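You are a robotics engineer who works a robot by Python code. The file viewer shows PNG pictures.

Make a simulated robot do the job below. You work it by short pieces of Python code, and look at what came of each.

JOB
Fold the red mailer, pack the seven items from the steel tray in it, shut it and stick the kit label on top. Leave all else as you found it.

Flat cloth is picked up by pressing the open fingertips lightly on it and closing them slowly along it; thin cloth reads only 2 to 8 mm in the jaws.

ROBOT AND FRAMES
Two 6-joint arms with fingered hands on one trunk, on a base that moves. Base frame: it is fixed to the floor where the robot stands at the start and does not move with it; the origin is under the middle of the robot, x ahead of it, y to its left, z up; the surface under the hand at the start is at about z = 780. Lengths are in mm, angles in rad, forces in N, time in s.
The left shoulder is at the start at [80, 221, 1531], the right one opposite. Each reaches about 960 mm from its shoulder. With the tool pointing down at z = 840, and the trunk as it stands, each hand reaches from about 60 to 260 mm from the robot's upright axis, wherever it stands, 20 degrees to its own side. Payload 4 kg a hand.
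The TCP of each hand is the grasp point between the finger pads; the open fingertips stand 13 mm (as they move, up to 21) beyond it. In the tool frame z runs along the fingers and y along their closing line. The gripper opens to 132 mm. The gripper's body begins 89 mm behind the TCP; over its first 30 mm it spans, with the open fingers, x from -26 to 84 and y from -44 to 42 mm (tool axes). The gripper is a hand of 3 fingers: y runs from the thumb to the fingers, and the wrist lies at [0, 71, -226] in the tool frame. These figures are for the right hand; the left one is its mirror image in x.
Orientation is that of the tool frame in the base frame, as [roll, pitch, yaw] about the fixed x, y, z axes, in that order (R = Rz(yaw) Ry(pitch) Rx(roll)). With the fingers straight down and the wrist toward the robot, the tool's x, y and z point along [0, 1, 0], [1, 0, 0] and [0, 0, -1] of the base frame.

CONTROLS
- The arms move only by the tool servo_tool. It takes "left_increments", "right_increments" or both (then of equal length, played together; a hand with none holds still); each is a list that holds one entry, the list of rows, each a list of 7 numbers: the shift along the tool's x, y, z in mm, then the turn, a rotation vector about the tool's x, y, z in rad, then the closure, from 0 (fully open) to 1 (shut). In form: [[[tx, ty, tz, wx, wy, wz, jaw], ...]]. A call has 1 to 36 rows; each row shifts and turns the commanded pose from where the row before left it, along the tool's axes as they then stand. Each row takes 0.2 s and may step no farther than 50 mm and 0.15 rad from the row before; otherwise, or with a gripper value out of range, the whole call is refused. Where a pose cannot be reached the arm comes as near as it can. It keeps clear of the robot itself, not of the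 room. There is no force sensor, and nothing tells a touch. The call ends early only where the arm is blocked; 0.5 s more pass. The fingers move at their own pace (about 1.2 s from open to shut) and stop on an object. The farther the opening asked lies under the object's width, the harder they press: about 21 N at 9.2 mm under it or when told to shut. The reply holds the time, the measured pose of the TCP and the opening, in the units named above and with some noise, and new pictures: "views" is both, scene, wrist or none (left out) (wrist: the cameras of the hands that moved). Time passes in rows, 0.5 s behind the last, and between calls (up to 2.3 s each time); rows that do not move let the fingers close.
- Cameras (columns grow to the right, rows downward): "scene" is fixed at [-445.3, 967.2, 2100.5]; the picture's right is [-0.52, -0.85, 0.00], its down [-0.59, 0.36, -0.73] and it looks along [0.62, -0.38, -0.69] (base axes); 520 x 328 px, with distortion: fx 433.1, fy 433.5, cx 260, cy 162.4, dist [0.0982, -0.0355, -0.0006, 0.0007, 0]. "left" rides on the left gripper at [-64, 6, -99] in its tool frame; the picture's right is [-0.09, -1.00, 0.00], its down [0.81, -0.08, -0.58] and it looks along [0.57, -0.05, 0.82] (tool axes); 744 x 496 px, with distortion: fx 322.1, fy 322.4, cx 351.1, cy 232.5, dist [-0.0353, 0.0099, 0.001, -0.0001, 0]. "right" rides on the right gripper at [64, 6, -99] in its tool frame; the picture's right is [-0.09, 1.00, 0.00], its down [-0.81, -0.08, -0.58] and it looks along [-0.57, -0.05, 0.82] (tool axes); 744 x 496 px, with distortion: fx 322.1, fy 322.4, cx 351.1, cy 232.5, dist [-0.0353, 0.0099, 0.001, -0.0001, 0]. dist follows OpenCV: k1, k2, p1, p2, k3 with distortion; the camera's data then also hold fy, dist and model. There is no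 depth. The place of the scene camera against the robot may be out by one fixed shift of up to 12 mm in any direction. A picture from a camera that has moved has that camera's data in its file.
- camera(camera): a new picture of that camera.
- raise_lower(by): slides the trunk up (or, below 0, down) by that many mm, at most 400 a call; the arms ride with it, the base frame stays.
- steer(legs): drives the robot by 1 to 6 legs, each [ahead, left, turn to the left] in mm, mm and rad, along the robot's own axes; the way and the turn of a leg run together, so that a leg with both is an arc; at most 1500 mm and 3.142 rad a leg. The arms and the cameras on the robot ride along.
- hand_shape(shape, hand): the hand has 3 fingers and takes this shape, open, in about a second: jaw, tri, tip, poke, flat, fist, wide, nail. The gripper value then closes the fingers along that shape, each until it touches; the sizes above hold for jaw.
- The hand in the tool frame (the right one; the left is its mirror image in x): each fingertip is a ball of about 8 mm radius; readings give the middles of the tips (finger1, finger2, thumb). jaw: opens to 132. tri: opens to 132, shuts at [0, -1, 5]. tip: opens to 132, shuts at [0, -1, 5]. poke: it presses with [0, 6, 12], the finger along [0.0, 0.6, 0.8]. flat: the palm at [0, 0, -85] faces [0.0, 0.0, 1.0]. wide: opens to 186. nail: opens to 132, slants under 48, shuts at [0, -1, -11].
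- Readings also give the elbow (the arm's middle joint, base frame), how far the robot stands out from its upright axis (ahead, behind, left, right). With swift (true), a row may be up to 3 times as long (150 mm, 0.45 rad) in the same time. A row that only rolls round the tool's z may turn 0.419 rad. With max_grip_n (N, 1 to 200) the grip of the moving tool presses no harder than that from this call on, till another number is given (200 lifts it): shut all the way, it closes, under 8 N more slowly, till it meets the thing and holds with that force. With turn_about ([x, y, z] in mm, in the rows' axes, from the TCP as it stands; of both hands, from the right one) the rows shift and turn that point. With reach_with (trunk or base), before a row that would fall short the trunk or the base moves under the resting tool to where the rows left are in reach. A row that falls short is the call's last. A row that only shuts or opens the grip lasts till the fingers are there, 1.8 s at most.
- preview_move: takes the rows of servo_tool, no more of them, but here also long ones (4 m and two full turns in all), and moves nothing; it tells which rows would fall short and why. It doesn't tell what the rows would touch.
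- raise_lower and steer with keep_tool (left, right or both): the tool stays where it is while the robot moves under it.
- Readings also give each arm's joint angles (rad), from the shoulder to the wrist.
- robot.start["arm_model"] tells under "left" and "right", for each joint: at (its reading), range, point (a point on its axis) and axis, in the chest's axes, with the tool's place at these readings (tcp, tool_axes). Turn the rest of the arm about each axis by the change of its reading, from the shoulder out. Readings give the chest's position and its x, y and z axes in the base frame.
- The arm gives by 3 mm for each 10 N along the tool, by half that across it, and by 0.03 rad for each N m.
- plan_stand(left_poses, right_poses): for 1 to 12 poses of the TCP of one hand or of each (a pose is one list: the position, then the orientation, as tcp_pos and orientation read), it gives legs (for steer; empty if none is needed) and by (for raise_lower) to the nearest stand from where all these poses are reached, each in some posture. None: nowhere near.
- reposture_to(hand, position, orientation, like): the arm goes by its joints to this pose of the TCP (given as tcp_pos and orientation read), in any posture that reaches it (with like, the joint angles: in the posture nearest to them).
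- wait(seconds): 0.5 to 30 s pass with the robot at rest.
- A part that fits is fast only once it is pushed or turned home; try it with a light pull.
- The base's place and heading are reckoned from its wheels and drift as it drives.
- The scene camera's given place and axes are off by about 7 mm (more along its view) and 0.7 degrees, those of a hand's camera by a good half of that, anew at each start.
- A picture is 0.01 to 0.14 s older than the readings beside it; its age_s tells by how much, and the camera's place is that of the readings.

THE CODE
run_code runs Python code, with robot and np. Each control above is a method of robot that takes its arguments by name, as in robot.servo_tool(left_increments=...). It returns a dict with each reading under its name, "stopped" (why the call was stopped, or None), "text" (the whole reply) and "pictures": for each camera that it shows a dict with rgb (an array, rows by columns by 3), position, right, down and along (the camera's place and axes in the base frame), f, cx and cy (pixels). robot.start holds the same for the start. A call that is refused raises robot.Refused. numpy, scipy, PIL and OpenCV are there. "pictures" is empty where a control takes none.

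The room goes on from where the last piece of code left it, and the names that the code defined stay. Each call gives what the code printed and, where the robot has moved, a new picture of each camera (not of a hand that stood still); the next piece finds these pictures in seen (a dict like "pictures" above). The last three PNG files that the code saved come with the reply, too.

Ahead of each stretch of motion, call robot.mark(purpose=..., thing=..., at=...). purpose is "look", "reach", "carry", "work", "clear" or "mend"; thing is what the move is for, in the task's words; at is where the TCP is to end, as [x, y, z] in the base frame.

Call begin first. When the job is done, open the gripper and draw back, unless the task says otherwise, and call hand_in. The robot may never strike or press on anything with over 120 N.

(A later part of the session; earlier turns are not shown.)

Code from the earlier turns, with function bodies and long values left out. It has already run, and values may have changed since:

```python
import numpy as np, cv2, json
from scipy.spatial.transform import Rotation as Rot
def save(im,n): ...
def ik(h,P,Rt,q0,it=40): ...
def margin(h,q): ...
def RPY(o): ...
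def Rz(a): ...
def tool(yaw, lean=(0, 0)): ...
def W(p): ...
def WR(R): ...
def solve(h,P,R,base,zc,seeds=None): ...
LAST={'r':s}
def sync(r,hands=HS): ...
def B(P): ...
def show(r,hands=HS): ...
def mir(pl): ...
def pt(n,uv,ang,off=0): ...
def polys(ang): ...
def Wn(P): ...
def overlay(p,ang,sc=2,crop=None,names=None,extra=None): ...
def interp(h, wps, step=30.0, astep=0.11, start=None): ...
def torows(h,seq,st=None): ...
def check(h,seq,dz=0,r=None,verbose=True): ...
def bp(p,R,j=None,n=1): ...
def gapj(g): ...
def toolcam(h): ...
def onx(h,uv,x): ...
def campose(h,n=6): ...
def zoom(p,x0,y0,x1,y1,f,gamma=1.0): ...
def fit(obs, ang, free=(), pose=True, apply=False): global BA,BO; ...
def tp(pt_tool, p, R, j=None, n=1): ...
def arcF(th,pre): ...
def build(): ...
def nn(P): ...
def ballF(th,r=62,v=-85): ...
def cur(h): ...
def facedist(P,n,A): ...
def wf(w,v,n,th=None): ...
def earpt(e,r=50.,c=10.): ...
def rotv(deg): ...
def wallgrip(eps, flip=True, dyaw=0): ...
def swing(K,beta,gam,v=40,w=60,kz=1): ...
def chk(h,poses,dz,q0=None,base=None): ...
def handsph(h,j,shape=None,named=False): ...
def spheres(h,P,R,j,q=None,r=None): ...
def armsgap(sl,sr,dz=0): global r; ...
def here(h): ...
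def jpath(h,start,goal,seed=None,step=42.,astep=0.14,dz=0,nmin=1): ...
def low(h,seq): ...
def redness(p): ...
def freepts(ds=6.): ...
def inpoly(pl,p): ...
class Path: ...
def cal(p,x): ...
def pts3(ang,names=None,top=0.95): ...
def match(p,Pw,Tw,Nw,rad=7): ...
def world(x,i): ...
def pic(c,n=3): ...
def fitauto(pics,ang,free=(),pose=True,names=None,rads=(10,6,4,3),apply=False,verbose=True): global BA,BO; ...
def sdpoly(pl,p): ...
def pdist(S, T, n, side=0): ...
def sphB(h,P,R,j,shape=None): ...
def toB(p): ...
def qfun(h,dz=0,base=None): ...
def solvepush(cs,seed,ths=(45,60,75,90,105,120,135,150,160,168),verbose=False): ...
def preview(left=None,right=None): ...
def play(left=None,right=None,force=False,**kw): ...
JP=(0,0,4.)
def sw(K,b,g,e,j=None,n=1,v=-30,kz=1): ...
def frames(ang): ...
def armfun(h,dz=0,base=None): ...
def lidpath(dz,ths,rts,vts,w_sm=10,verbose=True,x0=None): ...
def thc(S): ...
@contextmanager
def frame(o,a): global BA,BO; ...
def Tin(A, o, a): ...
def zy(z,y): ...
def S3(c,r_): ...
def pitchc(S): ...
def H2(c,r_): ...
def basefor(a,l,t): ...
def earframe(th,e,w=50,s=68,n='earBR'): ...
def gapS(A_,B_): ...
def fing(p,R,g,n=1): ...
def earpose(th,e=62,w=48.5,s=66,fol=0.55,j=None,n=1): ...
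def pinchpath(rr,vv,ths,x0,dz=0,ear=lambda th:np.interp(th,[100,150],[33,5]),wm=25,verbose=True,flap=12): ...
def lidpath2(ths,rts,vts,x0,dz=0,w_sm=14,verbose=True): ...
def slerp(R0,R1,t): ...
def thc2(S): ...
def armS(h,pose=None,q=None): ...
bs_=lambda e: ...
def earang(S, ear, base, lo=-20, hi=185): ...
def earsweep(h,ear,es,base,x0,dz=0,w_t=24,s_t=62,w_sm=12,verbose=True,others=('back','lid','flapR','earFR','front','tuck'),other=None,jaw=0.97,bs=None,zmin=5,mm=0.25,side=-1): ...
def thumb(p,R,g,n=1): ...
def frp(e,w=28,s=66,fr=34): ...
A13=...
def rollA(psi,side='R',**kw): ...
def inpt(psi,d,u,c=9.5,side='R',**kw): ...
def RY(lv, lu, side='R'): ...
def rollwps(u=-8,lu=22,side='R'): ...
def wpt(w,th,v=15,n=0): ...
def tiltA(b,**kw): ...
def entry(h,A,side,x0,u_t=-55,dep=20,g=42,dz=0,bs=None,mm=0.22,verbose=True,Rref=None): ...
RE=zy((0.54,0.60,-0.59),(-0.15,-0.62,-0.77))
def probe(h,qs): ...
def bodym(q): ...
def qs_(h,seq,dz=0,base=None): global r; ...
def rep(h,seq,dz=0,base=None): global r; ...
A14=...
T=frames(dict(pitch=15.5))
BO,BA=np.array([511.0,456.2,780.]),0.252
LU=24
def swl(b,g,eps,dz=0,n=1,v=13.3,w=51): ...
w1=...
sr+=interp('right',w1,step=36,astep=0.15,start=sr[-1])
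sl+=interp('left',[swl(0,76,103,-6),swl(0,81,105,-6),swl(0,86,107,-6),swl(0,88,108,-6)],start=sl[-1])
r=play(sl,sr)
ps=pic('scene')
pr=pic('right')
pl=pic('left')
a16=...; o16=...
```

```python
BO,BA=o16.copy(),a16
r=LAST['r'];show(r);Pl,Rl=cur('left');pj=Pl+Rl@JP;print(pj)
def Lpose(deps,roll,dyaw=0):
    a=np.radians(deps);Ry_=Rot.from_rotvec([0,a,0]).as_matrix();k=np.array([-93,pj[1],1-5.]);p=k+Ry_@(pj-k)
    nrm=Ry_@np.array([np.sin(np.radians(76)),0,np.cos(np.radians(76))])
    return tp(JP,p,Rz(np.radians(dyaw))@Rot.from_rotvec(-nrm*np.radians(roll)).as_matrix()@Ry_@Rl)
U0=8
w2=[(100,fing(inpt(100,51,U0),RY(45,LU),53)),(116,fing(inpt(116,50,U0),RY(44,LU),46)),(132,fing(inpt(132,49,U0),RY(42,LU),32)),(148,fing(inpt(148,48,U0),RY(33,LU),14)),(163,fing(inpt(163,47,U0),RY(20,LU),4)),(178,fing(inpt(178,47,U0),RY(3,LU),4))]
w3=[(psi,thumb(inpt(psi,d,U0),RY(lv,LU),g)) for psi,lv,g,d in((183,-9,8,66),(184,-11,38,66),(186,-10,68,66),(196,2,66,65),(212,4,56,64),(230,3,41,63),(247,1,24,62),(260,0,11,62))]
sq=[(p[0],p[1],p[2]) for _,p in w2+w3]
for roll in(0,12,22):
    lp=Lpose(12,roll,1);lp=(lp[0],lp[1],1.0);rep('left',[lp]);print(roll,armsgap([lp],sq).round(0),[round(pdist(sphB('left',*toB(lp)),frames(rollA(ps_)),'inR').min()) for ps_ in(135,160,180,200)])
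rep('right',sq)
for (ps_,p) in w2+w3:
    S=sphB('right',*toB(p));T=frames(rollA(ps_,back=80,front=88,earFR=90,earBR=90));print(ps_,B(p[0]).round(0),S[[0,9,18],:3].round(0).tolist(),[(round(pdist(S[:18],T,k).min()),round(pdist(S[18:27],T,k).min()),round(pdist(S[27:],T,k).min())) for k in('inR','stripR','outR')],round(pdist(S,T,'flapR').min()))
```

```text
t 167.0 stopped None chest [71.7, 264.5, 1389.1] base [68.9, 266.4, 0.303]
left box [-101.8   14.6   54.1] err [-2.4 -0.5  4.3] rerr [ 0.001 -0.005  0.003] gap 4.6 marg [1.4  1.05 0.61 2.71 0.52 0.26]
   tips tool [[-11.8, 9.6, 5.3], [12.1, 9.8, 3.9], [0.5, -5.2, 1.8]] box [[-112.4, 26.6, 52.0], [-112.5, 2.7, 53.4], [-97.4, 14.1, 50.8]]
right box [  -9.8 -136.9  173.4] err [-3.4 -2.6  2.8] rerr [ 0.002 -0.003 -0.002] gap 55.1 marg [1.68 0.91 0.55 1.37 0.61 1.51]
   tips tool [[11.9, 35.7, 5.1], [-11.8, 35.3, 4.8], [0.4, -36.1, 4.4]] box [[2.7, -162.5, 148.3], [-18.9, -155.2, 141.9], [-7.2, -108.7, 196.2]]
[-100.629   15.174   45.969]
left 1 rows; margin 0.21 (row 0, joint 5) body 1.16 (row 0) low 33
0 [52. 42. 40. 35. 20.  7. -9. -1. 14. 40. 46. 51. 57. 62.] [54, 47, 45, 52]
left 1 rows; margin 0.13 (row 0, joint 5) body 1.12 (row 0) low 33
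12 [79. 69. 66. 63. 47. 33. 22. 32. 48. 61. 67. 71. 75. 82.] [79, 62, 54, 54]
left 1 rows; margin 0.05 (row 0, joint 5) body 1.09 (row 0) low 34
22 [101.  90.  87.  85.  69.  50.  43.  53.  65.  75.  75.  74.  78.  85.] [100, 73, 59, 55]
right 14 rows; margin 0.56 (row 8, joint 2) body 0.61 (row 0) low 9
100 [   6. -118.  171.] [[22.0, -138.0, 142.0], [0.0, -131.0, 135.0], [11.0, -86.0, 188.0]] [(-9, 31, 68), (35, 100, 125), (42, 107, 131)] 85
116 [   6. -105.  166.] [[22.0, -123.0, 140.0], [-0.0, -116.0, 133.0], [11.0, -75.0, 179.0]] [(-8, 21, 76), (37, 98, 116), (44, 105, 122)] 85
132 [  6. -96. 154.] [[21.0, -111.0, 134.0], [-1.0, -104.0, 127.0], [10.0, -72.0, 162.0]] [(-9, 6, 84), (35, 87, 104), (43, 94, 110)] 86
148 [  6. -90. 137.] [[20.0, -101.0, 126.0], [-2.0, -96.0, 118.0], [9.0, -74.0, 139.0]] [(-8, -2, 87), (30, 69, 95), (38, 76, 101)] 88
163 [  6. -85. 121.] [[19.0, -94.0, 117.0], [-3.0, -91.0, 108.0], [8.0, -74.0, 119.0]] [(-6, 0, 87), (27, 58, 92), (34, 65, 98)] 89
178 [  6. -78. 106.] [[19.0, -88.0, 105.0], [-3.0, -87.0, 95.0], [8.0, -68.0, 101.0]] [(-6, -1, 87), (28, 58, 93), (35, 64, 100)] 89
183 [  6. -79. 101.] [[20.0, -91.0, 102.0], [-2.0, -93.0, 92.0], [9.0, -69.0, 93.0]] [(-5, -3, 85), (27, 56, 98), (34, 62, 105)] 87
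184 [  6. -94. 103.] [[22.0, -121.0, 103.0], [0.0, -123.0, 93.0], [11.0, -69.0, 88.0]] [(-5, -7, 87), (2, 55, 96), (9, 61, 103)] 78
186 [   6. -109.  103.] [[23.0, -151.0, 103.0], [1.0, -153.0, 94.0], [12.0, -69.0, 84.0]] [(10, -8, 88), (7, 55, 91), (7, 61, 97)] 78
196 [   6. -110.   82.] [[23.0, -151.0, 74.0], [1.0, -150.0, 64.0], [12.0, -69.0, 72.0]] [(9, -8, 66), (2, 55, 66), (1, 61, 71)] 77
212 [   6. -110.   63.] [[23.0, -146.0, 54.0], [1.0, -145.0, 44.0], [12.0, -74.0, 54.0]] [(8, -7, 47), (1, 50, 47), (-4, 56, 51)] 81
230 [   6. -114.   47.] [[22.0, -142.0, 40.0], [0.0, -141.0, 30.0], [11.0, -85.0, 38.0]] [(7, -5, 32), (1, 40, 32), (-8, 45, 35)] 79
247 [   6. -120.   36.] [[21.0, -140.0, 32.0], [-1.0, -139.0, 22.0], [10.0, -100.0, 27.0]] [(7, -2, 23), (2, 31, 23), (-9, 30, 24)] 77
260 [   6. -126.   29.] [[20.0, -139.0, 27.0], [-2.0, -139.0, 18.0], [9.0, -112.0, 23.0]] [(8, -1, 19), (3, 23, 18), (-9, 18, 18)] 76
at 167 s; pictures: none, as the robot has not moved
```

```python
lp=Lpose(12,12,0);sl=interp('left',[(lp[0],lp[1],None,3)])
w2=[fing(inpt(88,51,U0-6,c=12),RY(45,LU),55,3),fing(inpt(100,51,U0,c=12),RY(45,22),53),fing(inpt(116,50,U0,c=12),RY(44,20),46),fing(inpt(132,49,U0,c=12),RY(41,18),32),fing(inpt(146,48,U0,c=12),RY(33,16),16),fing(inpt(160,47,U0,c=12),RY(22,14),4)]
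sr=interp('right',w2,astep=0.15)
rep('left',sl);rep('right',sr);print(armsgap(sl,sr).round(0))
robot.mark(purpose='work',thing='right side wall of the red mailer',at=sr[-1][0].tolist())
r=play(sl,sr)
ps=pic('scene');pr=pic('right');pl=pic('left')
with frame(BO,BA):
    A17=fitauto([ps,pr,pl],dict(back=75,lid=-2,front=87,earFR=90,earBR=90,earBL=-13,outR=90,stripR=35,inR=35),free=('back','lid','front','outR','stripR','inR'),apply=True,rads=(12,8,4,3));o17,a17=BO.copy(),BA
    save(overlay(pl,A17,2),'l.png');save(overlay(pr,A17,2),'r.png');save(overlay(ps,A17,3),'s.png')
```

```text
left 3 rows; margin 0.12 (row 2, joint 5) body 1.05 (row 0) low 33
right 9 rows; margin 0.59 (row 0, joint 2) body 0.46 (row 0) low 106
[80. 85. 92. 80. 69. 66. 64. 58. 52.]
left rows 3 min margin 0.12 at 2 end 0.12 q [-0.28  0.02  0.    1.77  0.17 -1.57 -2.89]
right rows 9 min margin 0.59 at 0 end 0.59 q [-0.11 -0.06  0.    1.94  1.01 -1.42  1.76]
t 169.5 stopped None chest [71.8, 264.1, 1389.0] base [69.0, 266.5, 0.303]
left box [-87.8  16.1  52.9] err [0.3 0.3 3. ] rerr [ 0.006 -0.006  0.005] gap 3.8 marg [1.58 1.15 0.76 2.71 0.43 0.13]
   tips tool [[-11.7, 10.6, 4.6], [12.3, 10.3, 4.6], [0.2, -4.2, 2.1]] box [[-99.0, 28.1, 51.6], [-99.3, 4.6, 56.5], [-85.2, 15.1, 49.1]]
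right box [  5.8 -89.7 130.2] err [-1. -2.  4.] rerr [-0.    -0.003  0.001] gap 28.7 marg [1.76 1.08 0.59 1.85 0.58 1.23]
   tips tool [[12.4, 14.4, 3.0], [-11.9, 18.7, 3.0], [-0.2, -21.2, 3.3]] box [[18.6, -103.1, 124.9], [-5.0, -104.9, 117.8], [6.4, -68.8, 135.1]]
fit BO [515.1 456.2 780. ] BA 0.2694 {'back': 76.1, 'lid': -5.0, 'front': 90.8, 'outR': 87.7, 'stripR': 40.8, 'inR': 23.1} n [242, 63, 48] med 0.33
at 171 s; pictures: scene, right, left, l.png, r.png, s.png
```

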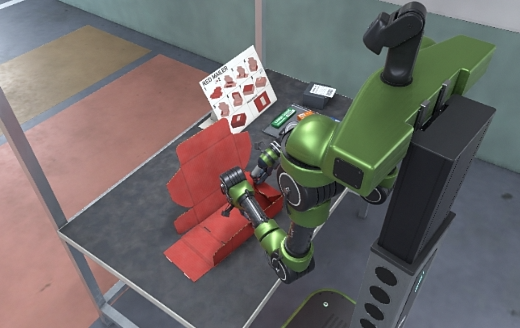

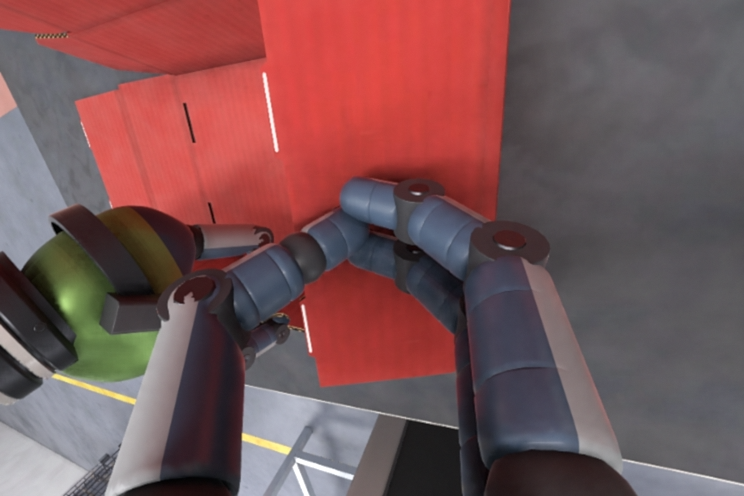

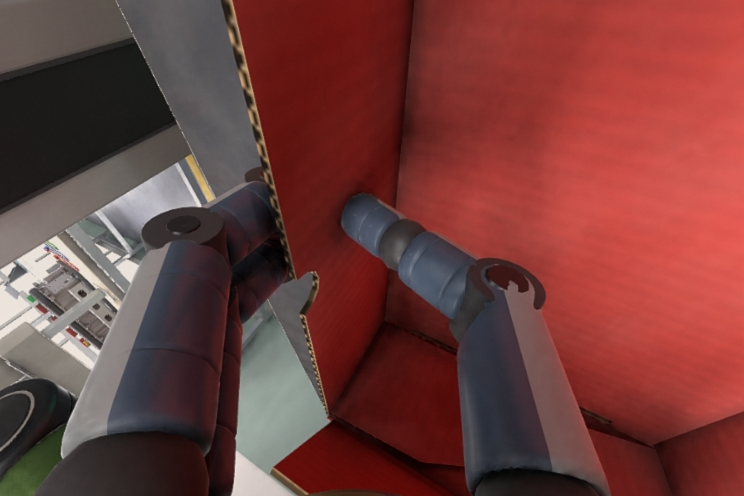

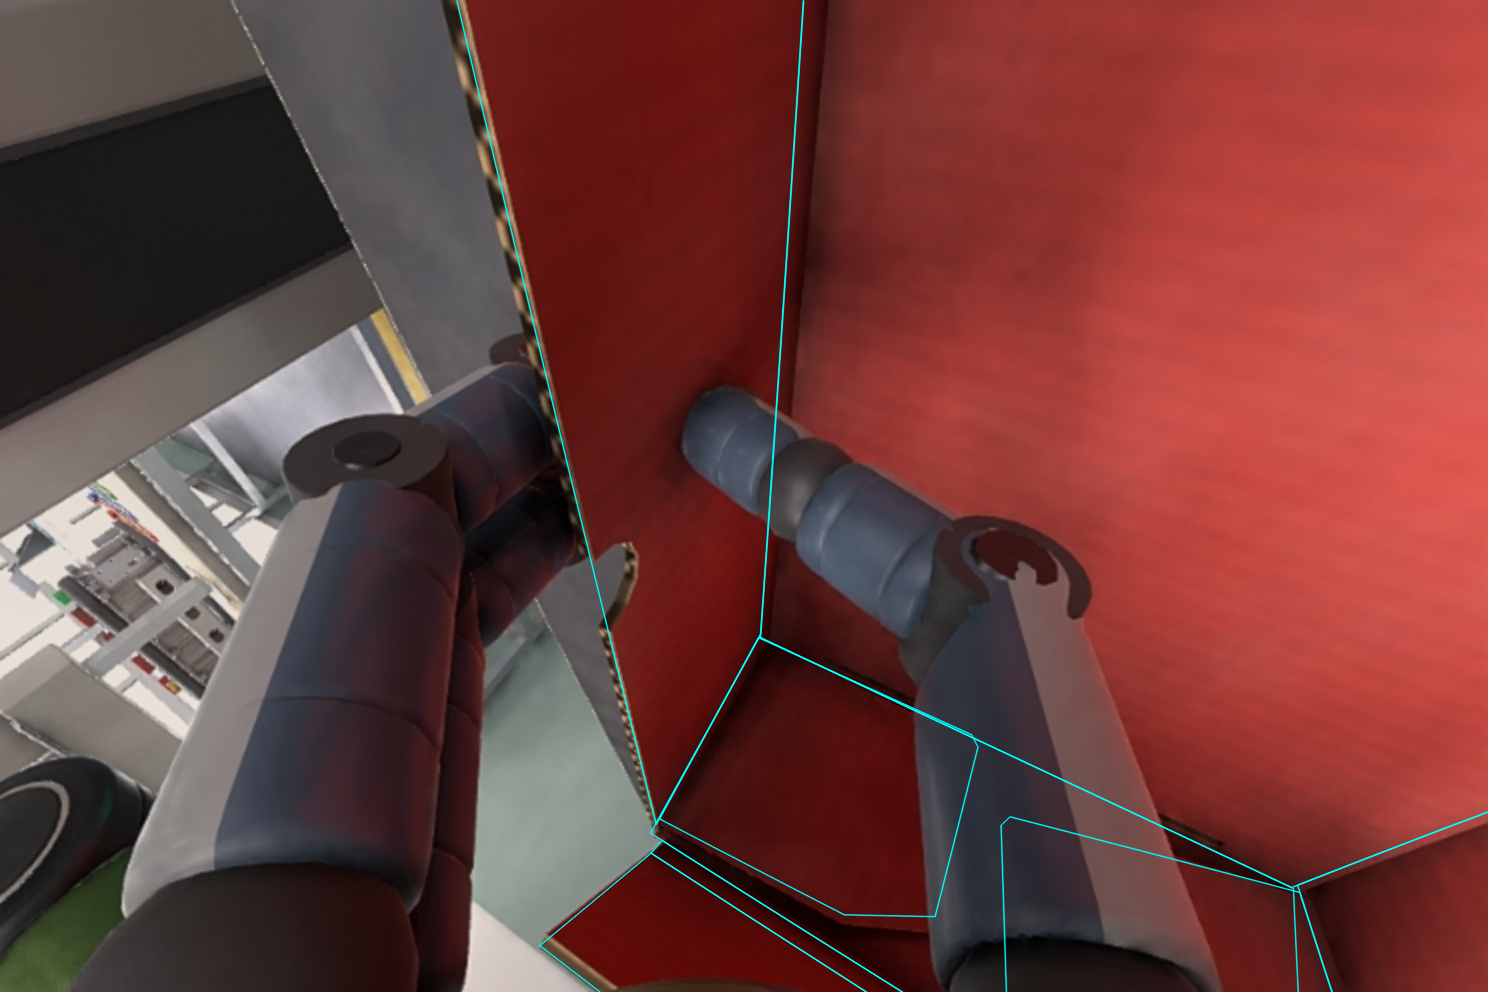

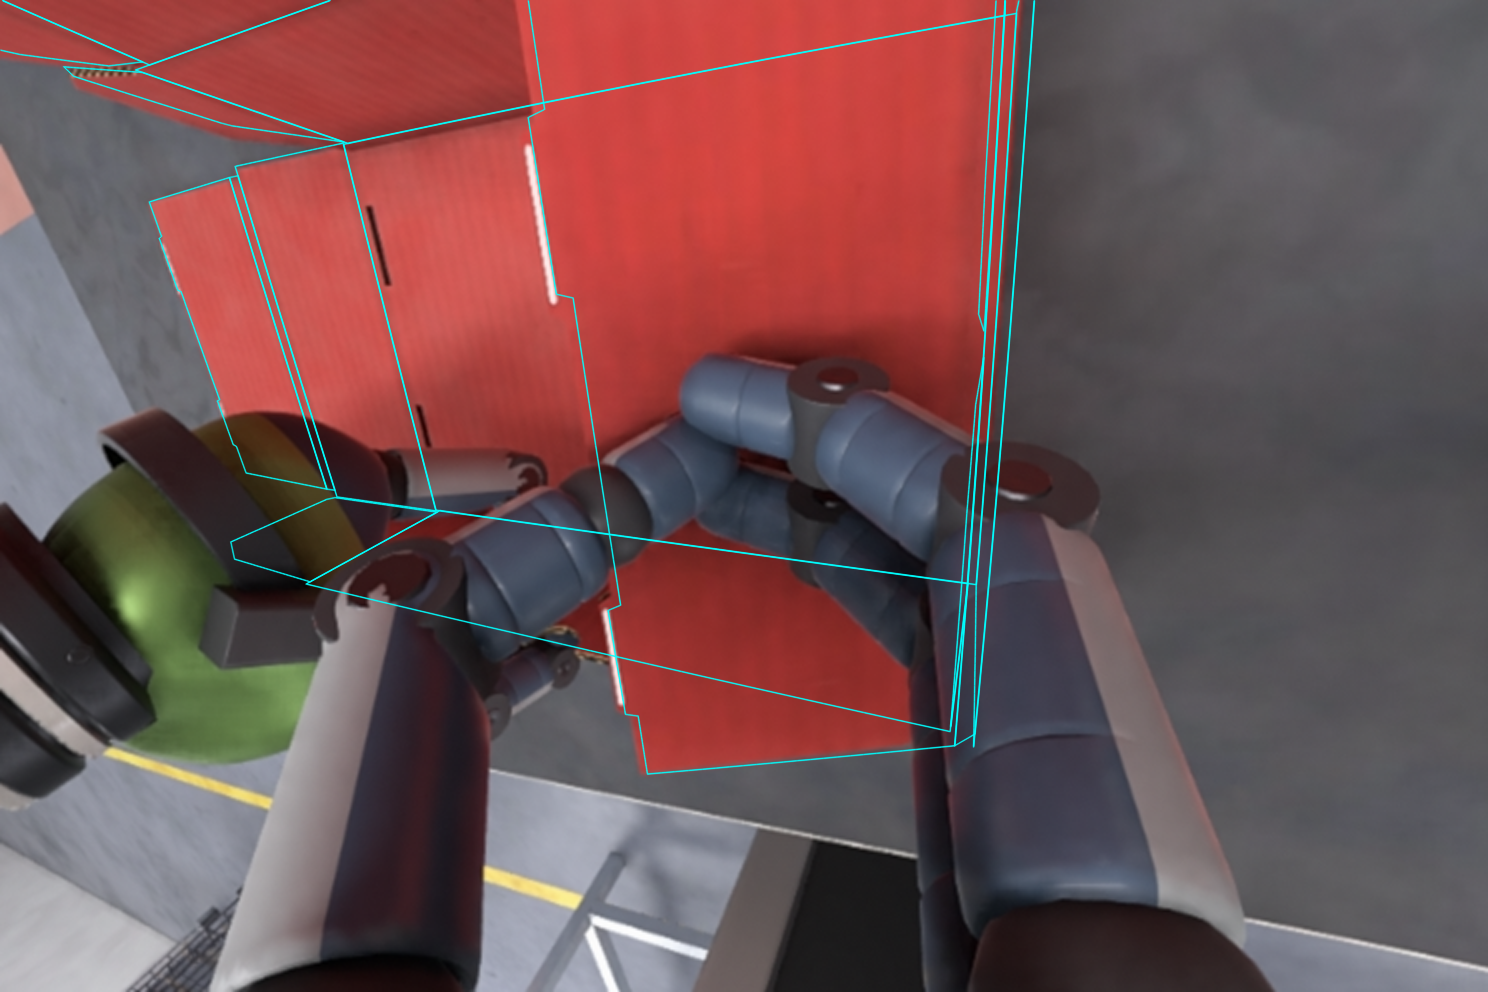

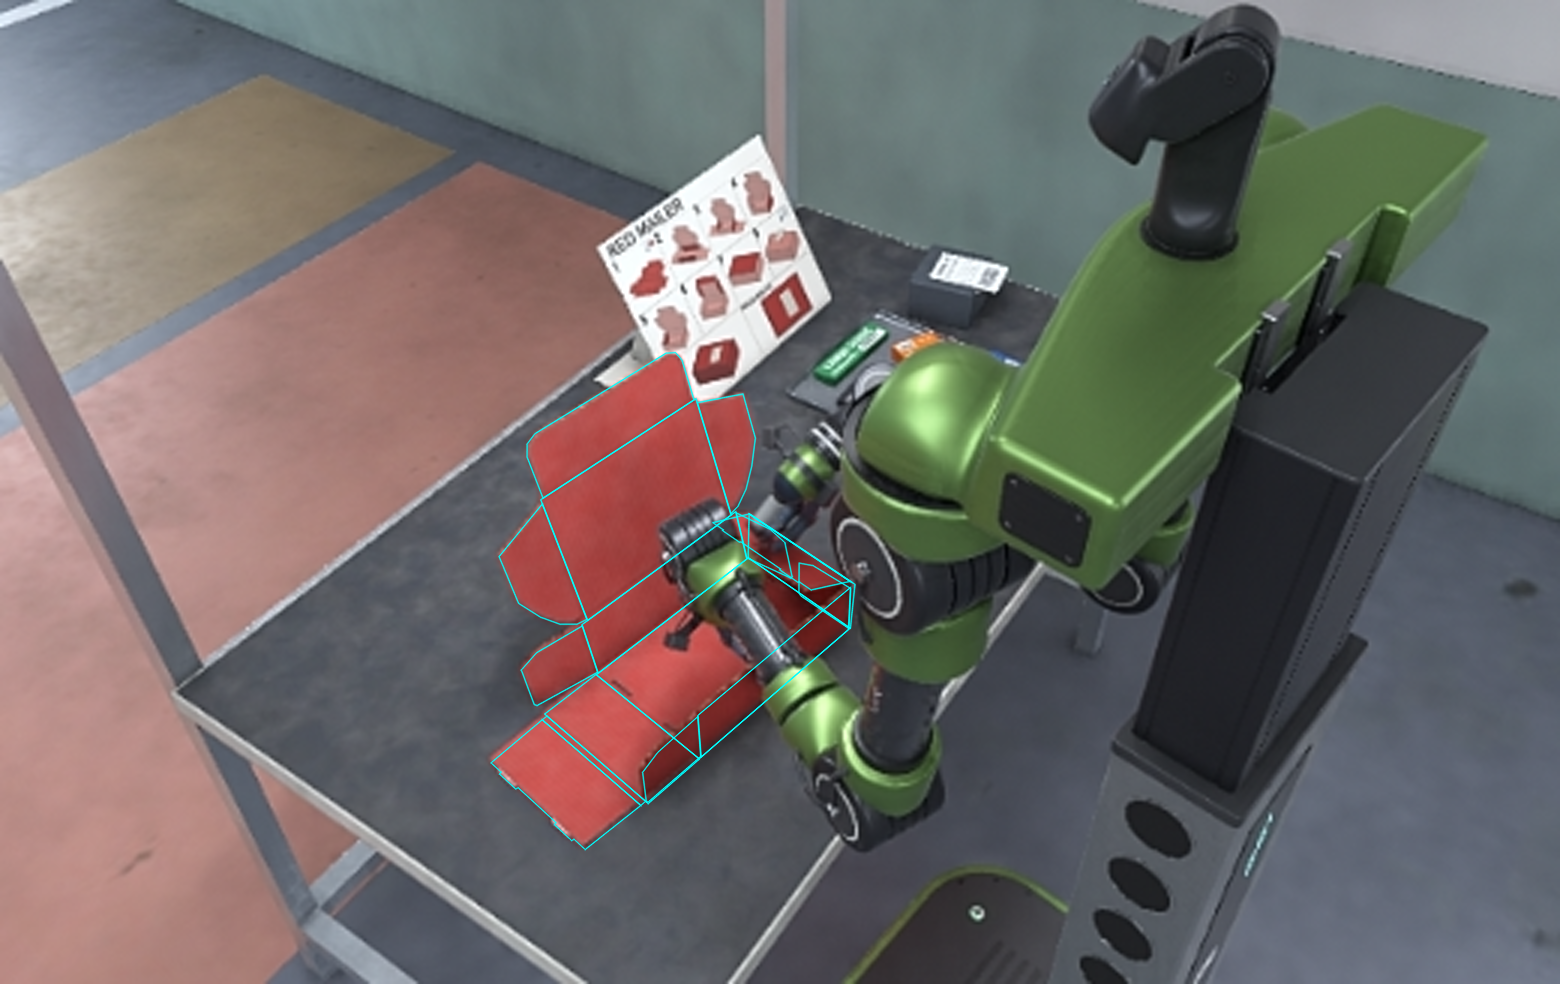

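```python
import inspect
ps=pic('scene',4);pl_=pic('left',2);pr_=pic('right',2)
save(overlay(ps,A17,4,crop=(150,60,380,260)),'a') if False else None
from PIL import Image
Image.fromarray(overlay(ps,A17,4)).save('/tmp/s.png')
Image.fromarray(cv2.resize(pl_['rgb'],None,fx=2,fy=2,interpolation=cv2.INTER_CUBIC)).save('/tmp/l.png')
Image.fromarray(cv2.resize(pr_['rgb'],None,fx=2,fy=2,interpolation=cv2.INTER_CUBIC)).save('/tmp/r.png')
```

```text
at 171 s; pictures: l.png, r.png
```

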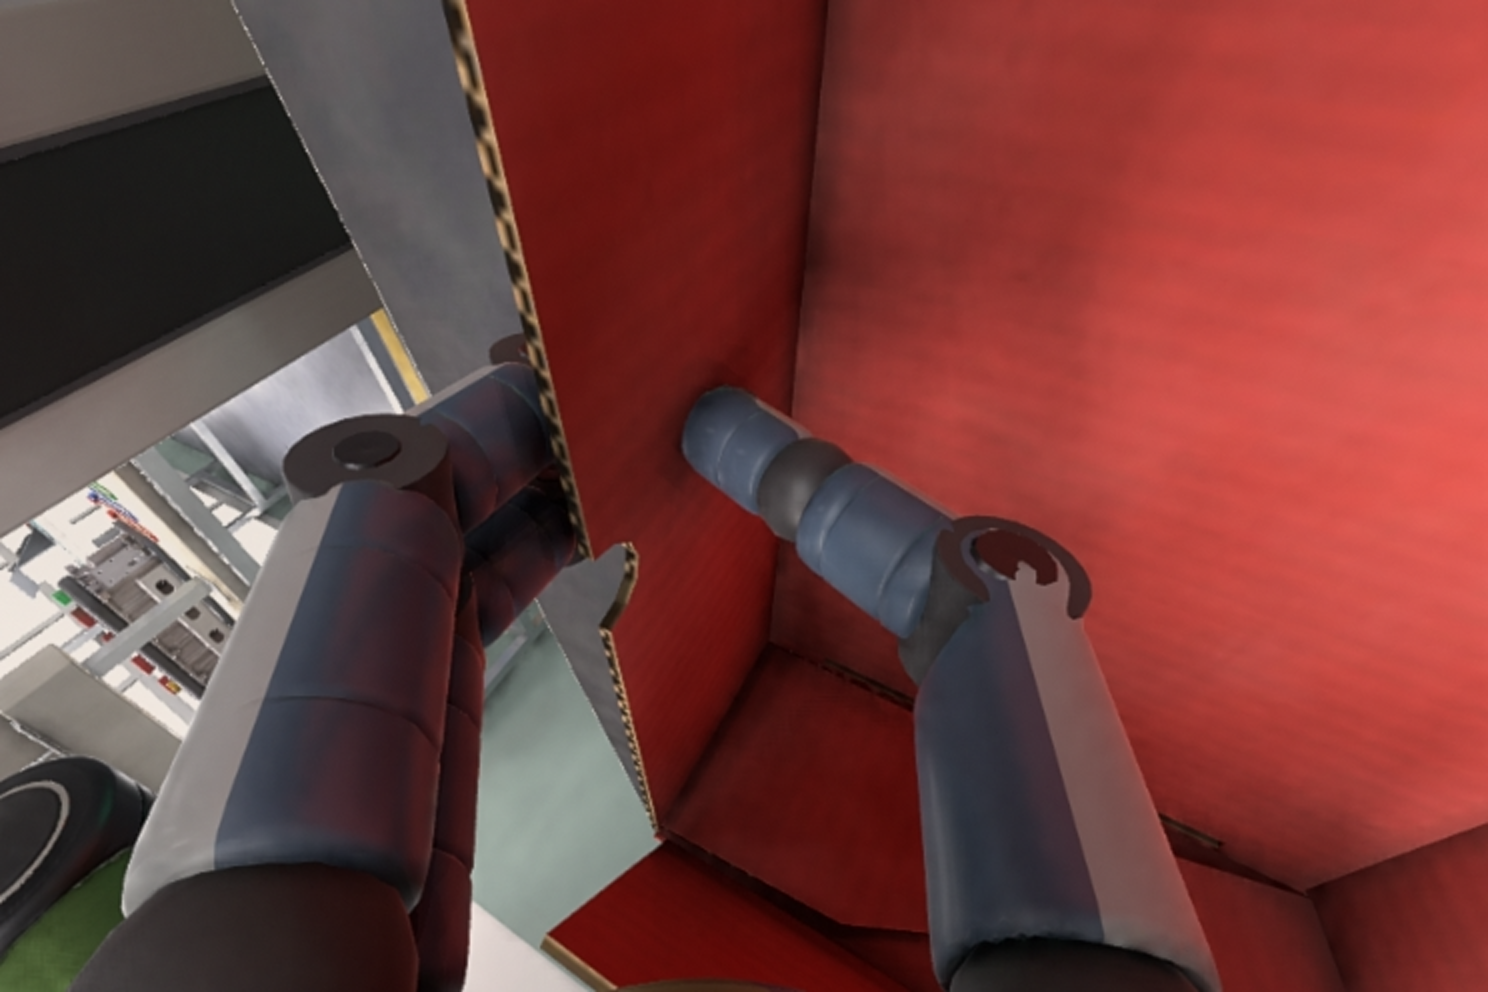

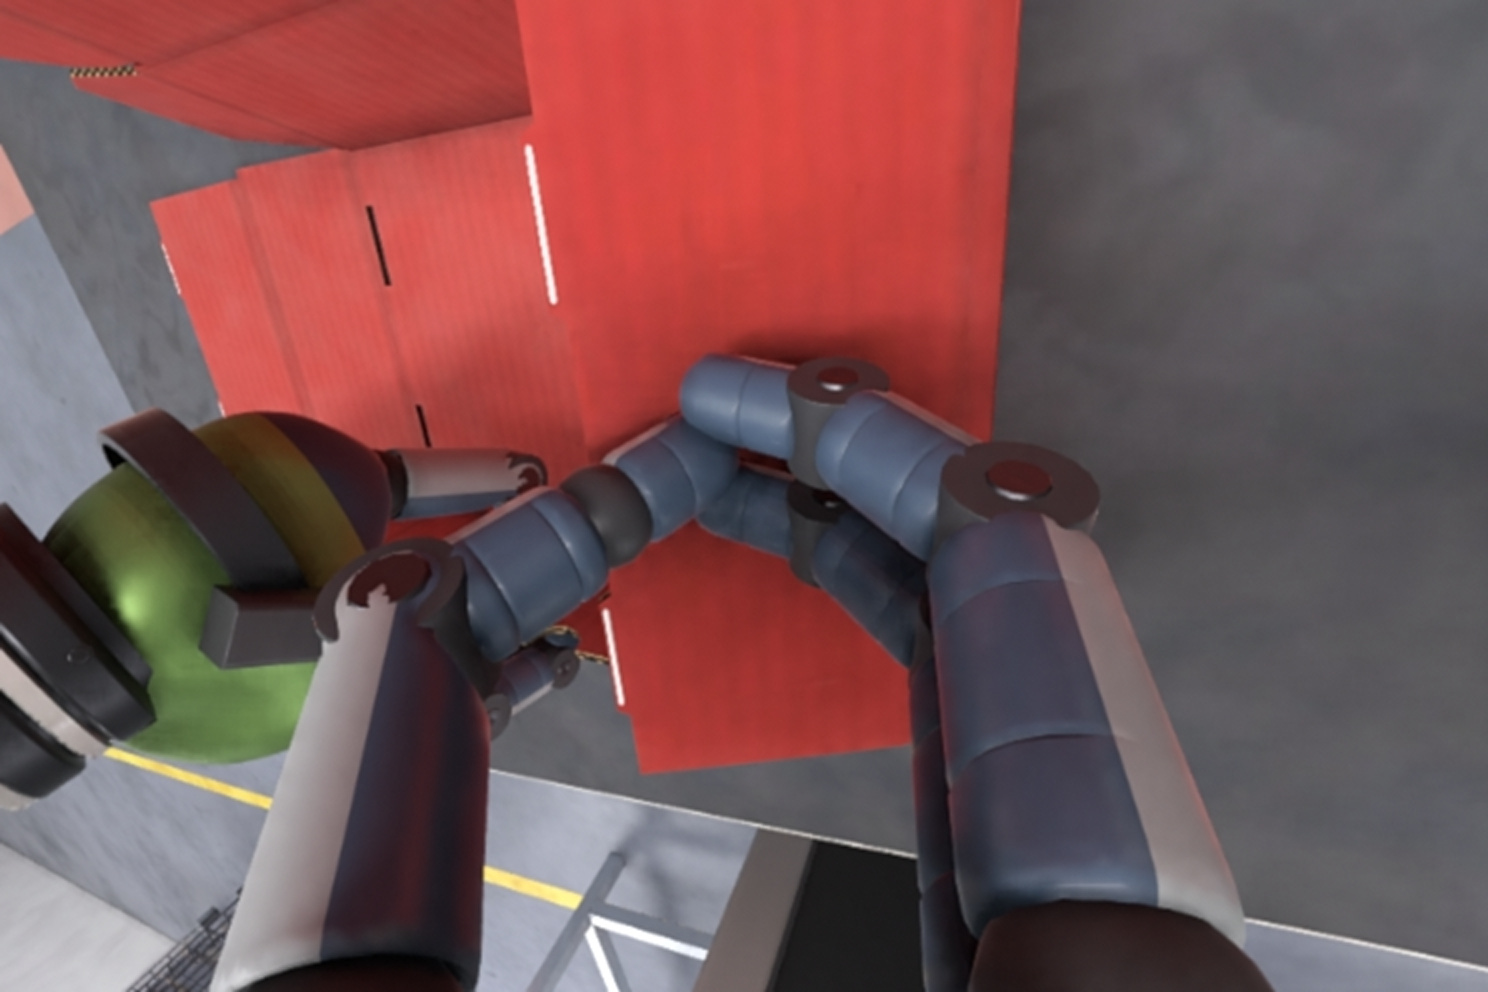

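View /tmp/s.png

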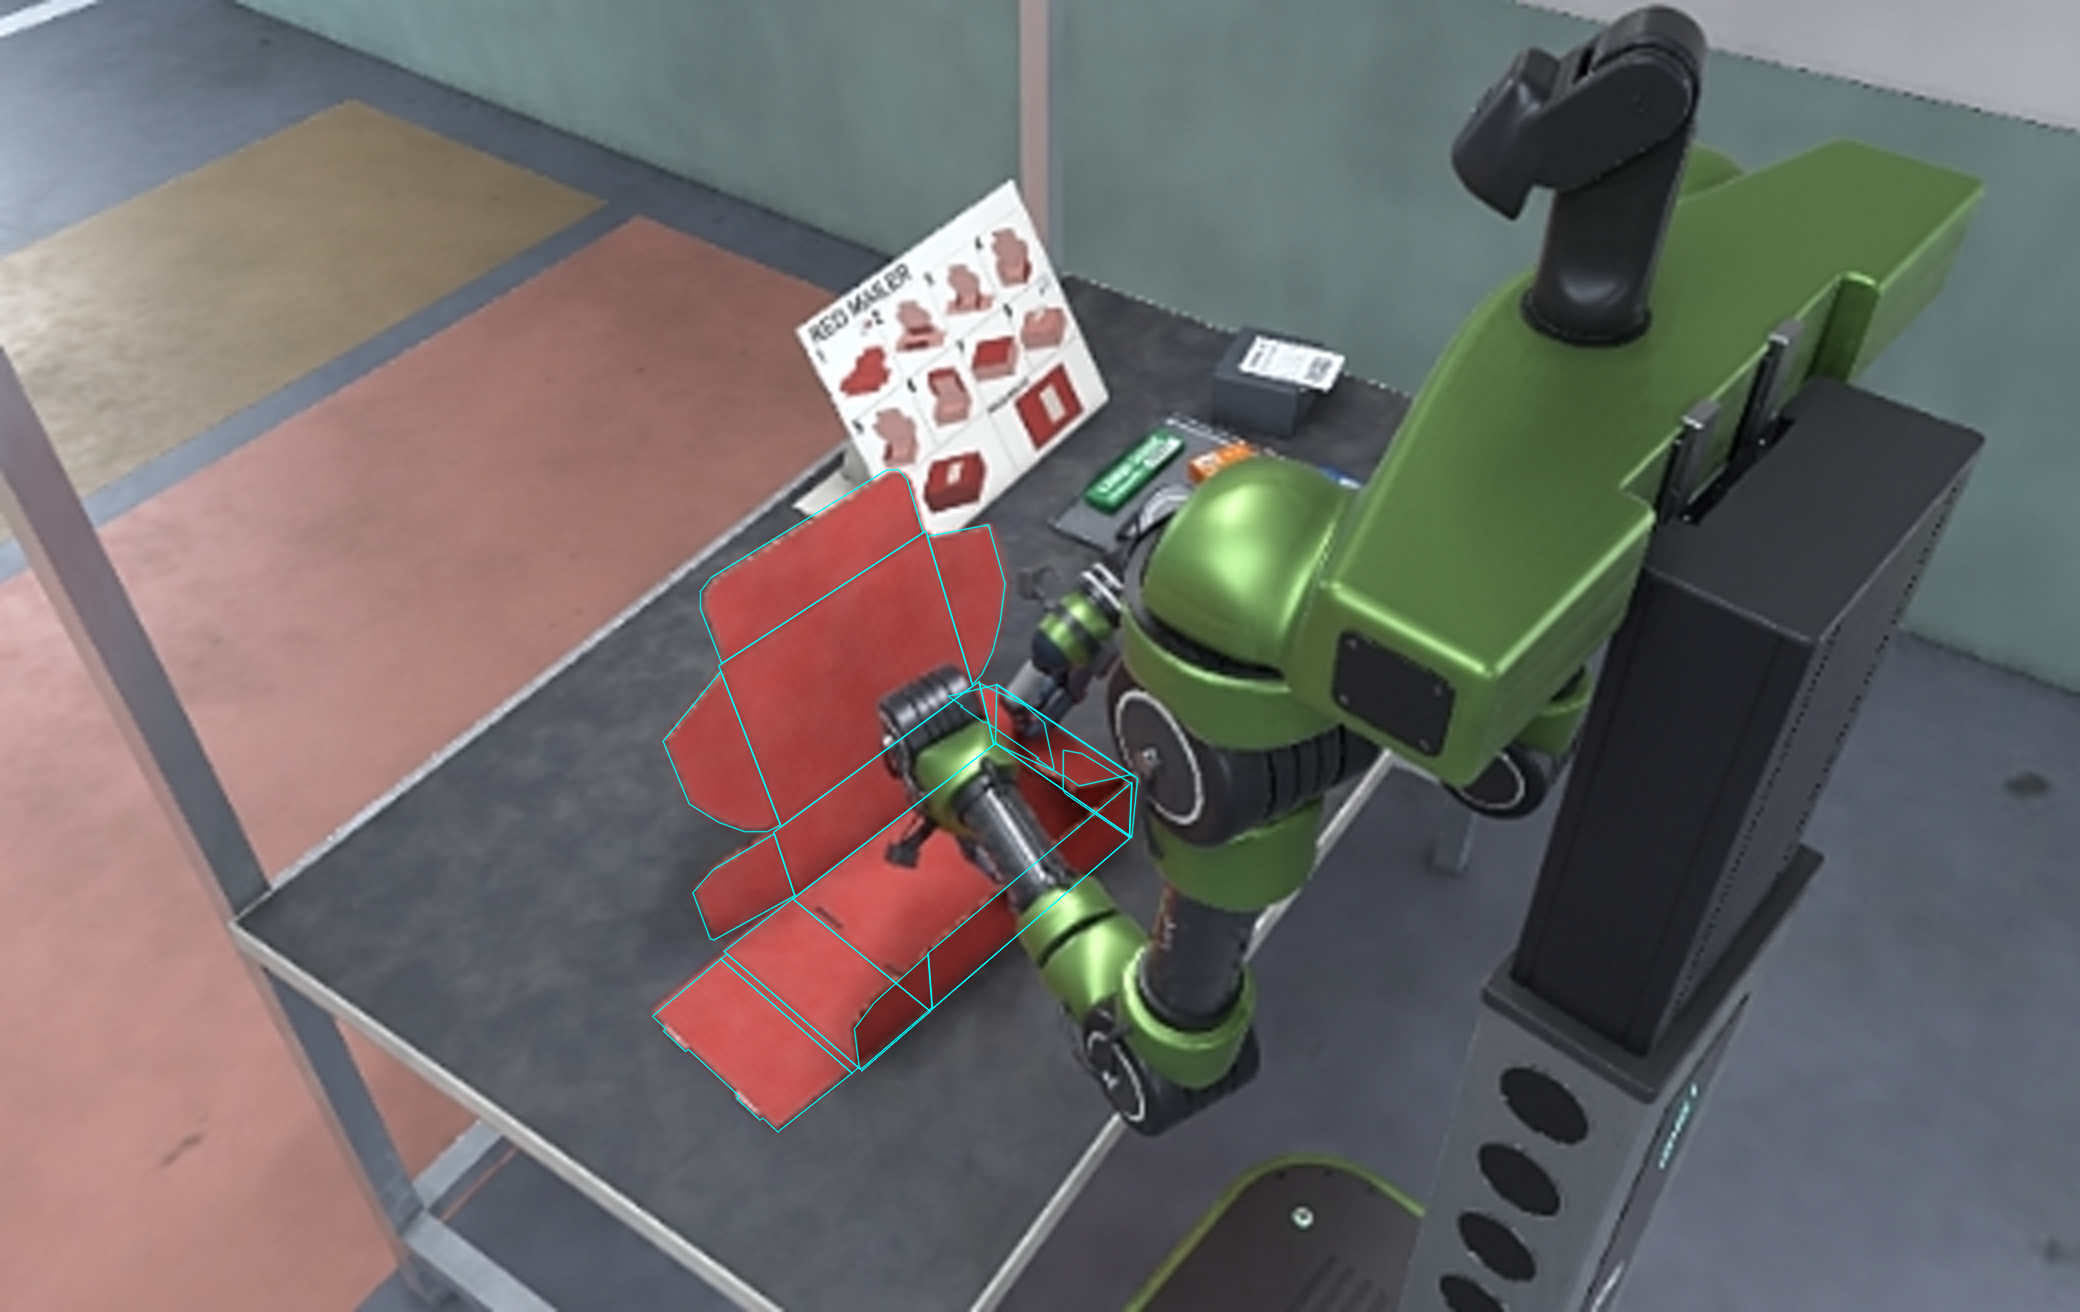

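```python
BO,BA=o17.copy(),a17
wp=[fing(inpt(165,47,U0,c=10),RY(13,13),4,2),fing(inpt(178,47,U0,c=10),RY(3,12),4,2)]
sq=interp('right',wp,step=12,astep=0.06)
rep('right',sq)
for P,R,j in sq: print(B(P).round(1))
```

```text
right 6 rows; margin 0.53 (row 5, joint 4) body 1.05 (row 0) low 90
[  8.2 -85.7 123.9]
[  7.6 -84.6 121.6]
[  6.9 -83.5 119.3]
[  6.9 -81.6 115.2]
[  6.9 -79.8 111. ]
[  7.  -77.9 106.9]
at 171 s; pictures: none, as the robot has not moved
```

```python
robot.mark(purpose='work',thing='right inner wall of the red mailer',at=sq[-1][0].round().tolist())
r=play(right=sq);show(r)
ps=pic('scene',4);pl_=pic('left',2);pr_=pic('right',2)
A18=dict(A17);A18.update(rollA(178))
save(overlay(ps,A18,4,crop=(150,100,330,290)),'s.png');save(overlay(pl_,A18,2),'l.png');save(overlay(pr_,A18,2),'r.png')
```

```text
right rows 6 min margin 0.53 at 5 end 0.53 q [-0.3   0.02  0.    1.92  0.63 -1.48  1.93]
t 172.7 stopped None chest [71.8, 264.4, 1389.0] base [69.0, 266.5, 0.303]
right box [  5.8 -79.1 112. ] err [-1.1 -1.2  5.1] rerr [ 0.006 -0.002 -0.   ] gap 2.9 marg [1.56 1.15 0.61 2.23 0.52 1.06]
   tips tool [[12.2, 10.0, 4.8], [-12.3, 8.8, 5.5], [-0.8, -11.0, 4.2]] box [[18.8, -89.0, 109.3], [-5.0, -87.4, 103.5], [5.9, -67.9, 108.4]]
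t 172.7 stopped None chest [71.8, 264.4, 1389.0] base [69.0, 266.5, 0.303]
left box [-85.5  17.2  53. ] err [0.5 0.4 3.1] rerr [ 0.006 -0.009  0.006] gap 3.8 marg [1.58 1.15 0.75 2.71 0.43 0.13]
   tips tool [[-11.7, 10.6, 4.6], [12.3, 10.3, 4.6], [0.2, -4.2, 2.1]] box [[-96.7, 29.1, 51.7], [-96.9, 5.6, 56.5], [-82.8, 16.1, 49.2]]
right box [  5.8 -79.1 112. ] err [-1.1 -1.2  5.1] rerr [ 0.006 -0.002 -0.   ] gap 2.9 marg [1.56 1.15 0.61 2.23 0.52 1.06]
   tips tool [[12.2, 10.0, 4.8], [-12.3, 8.8, 5.5], [-0.8, -11.0, 4.2]] box [[18.8, -89.0, 109.3], [-5.0, -87.4, 103.5], [5.9, -67.9, 108.4]]
at 173 s; pictures: scene, right, s.png, l.png, r.png
```

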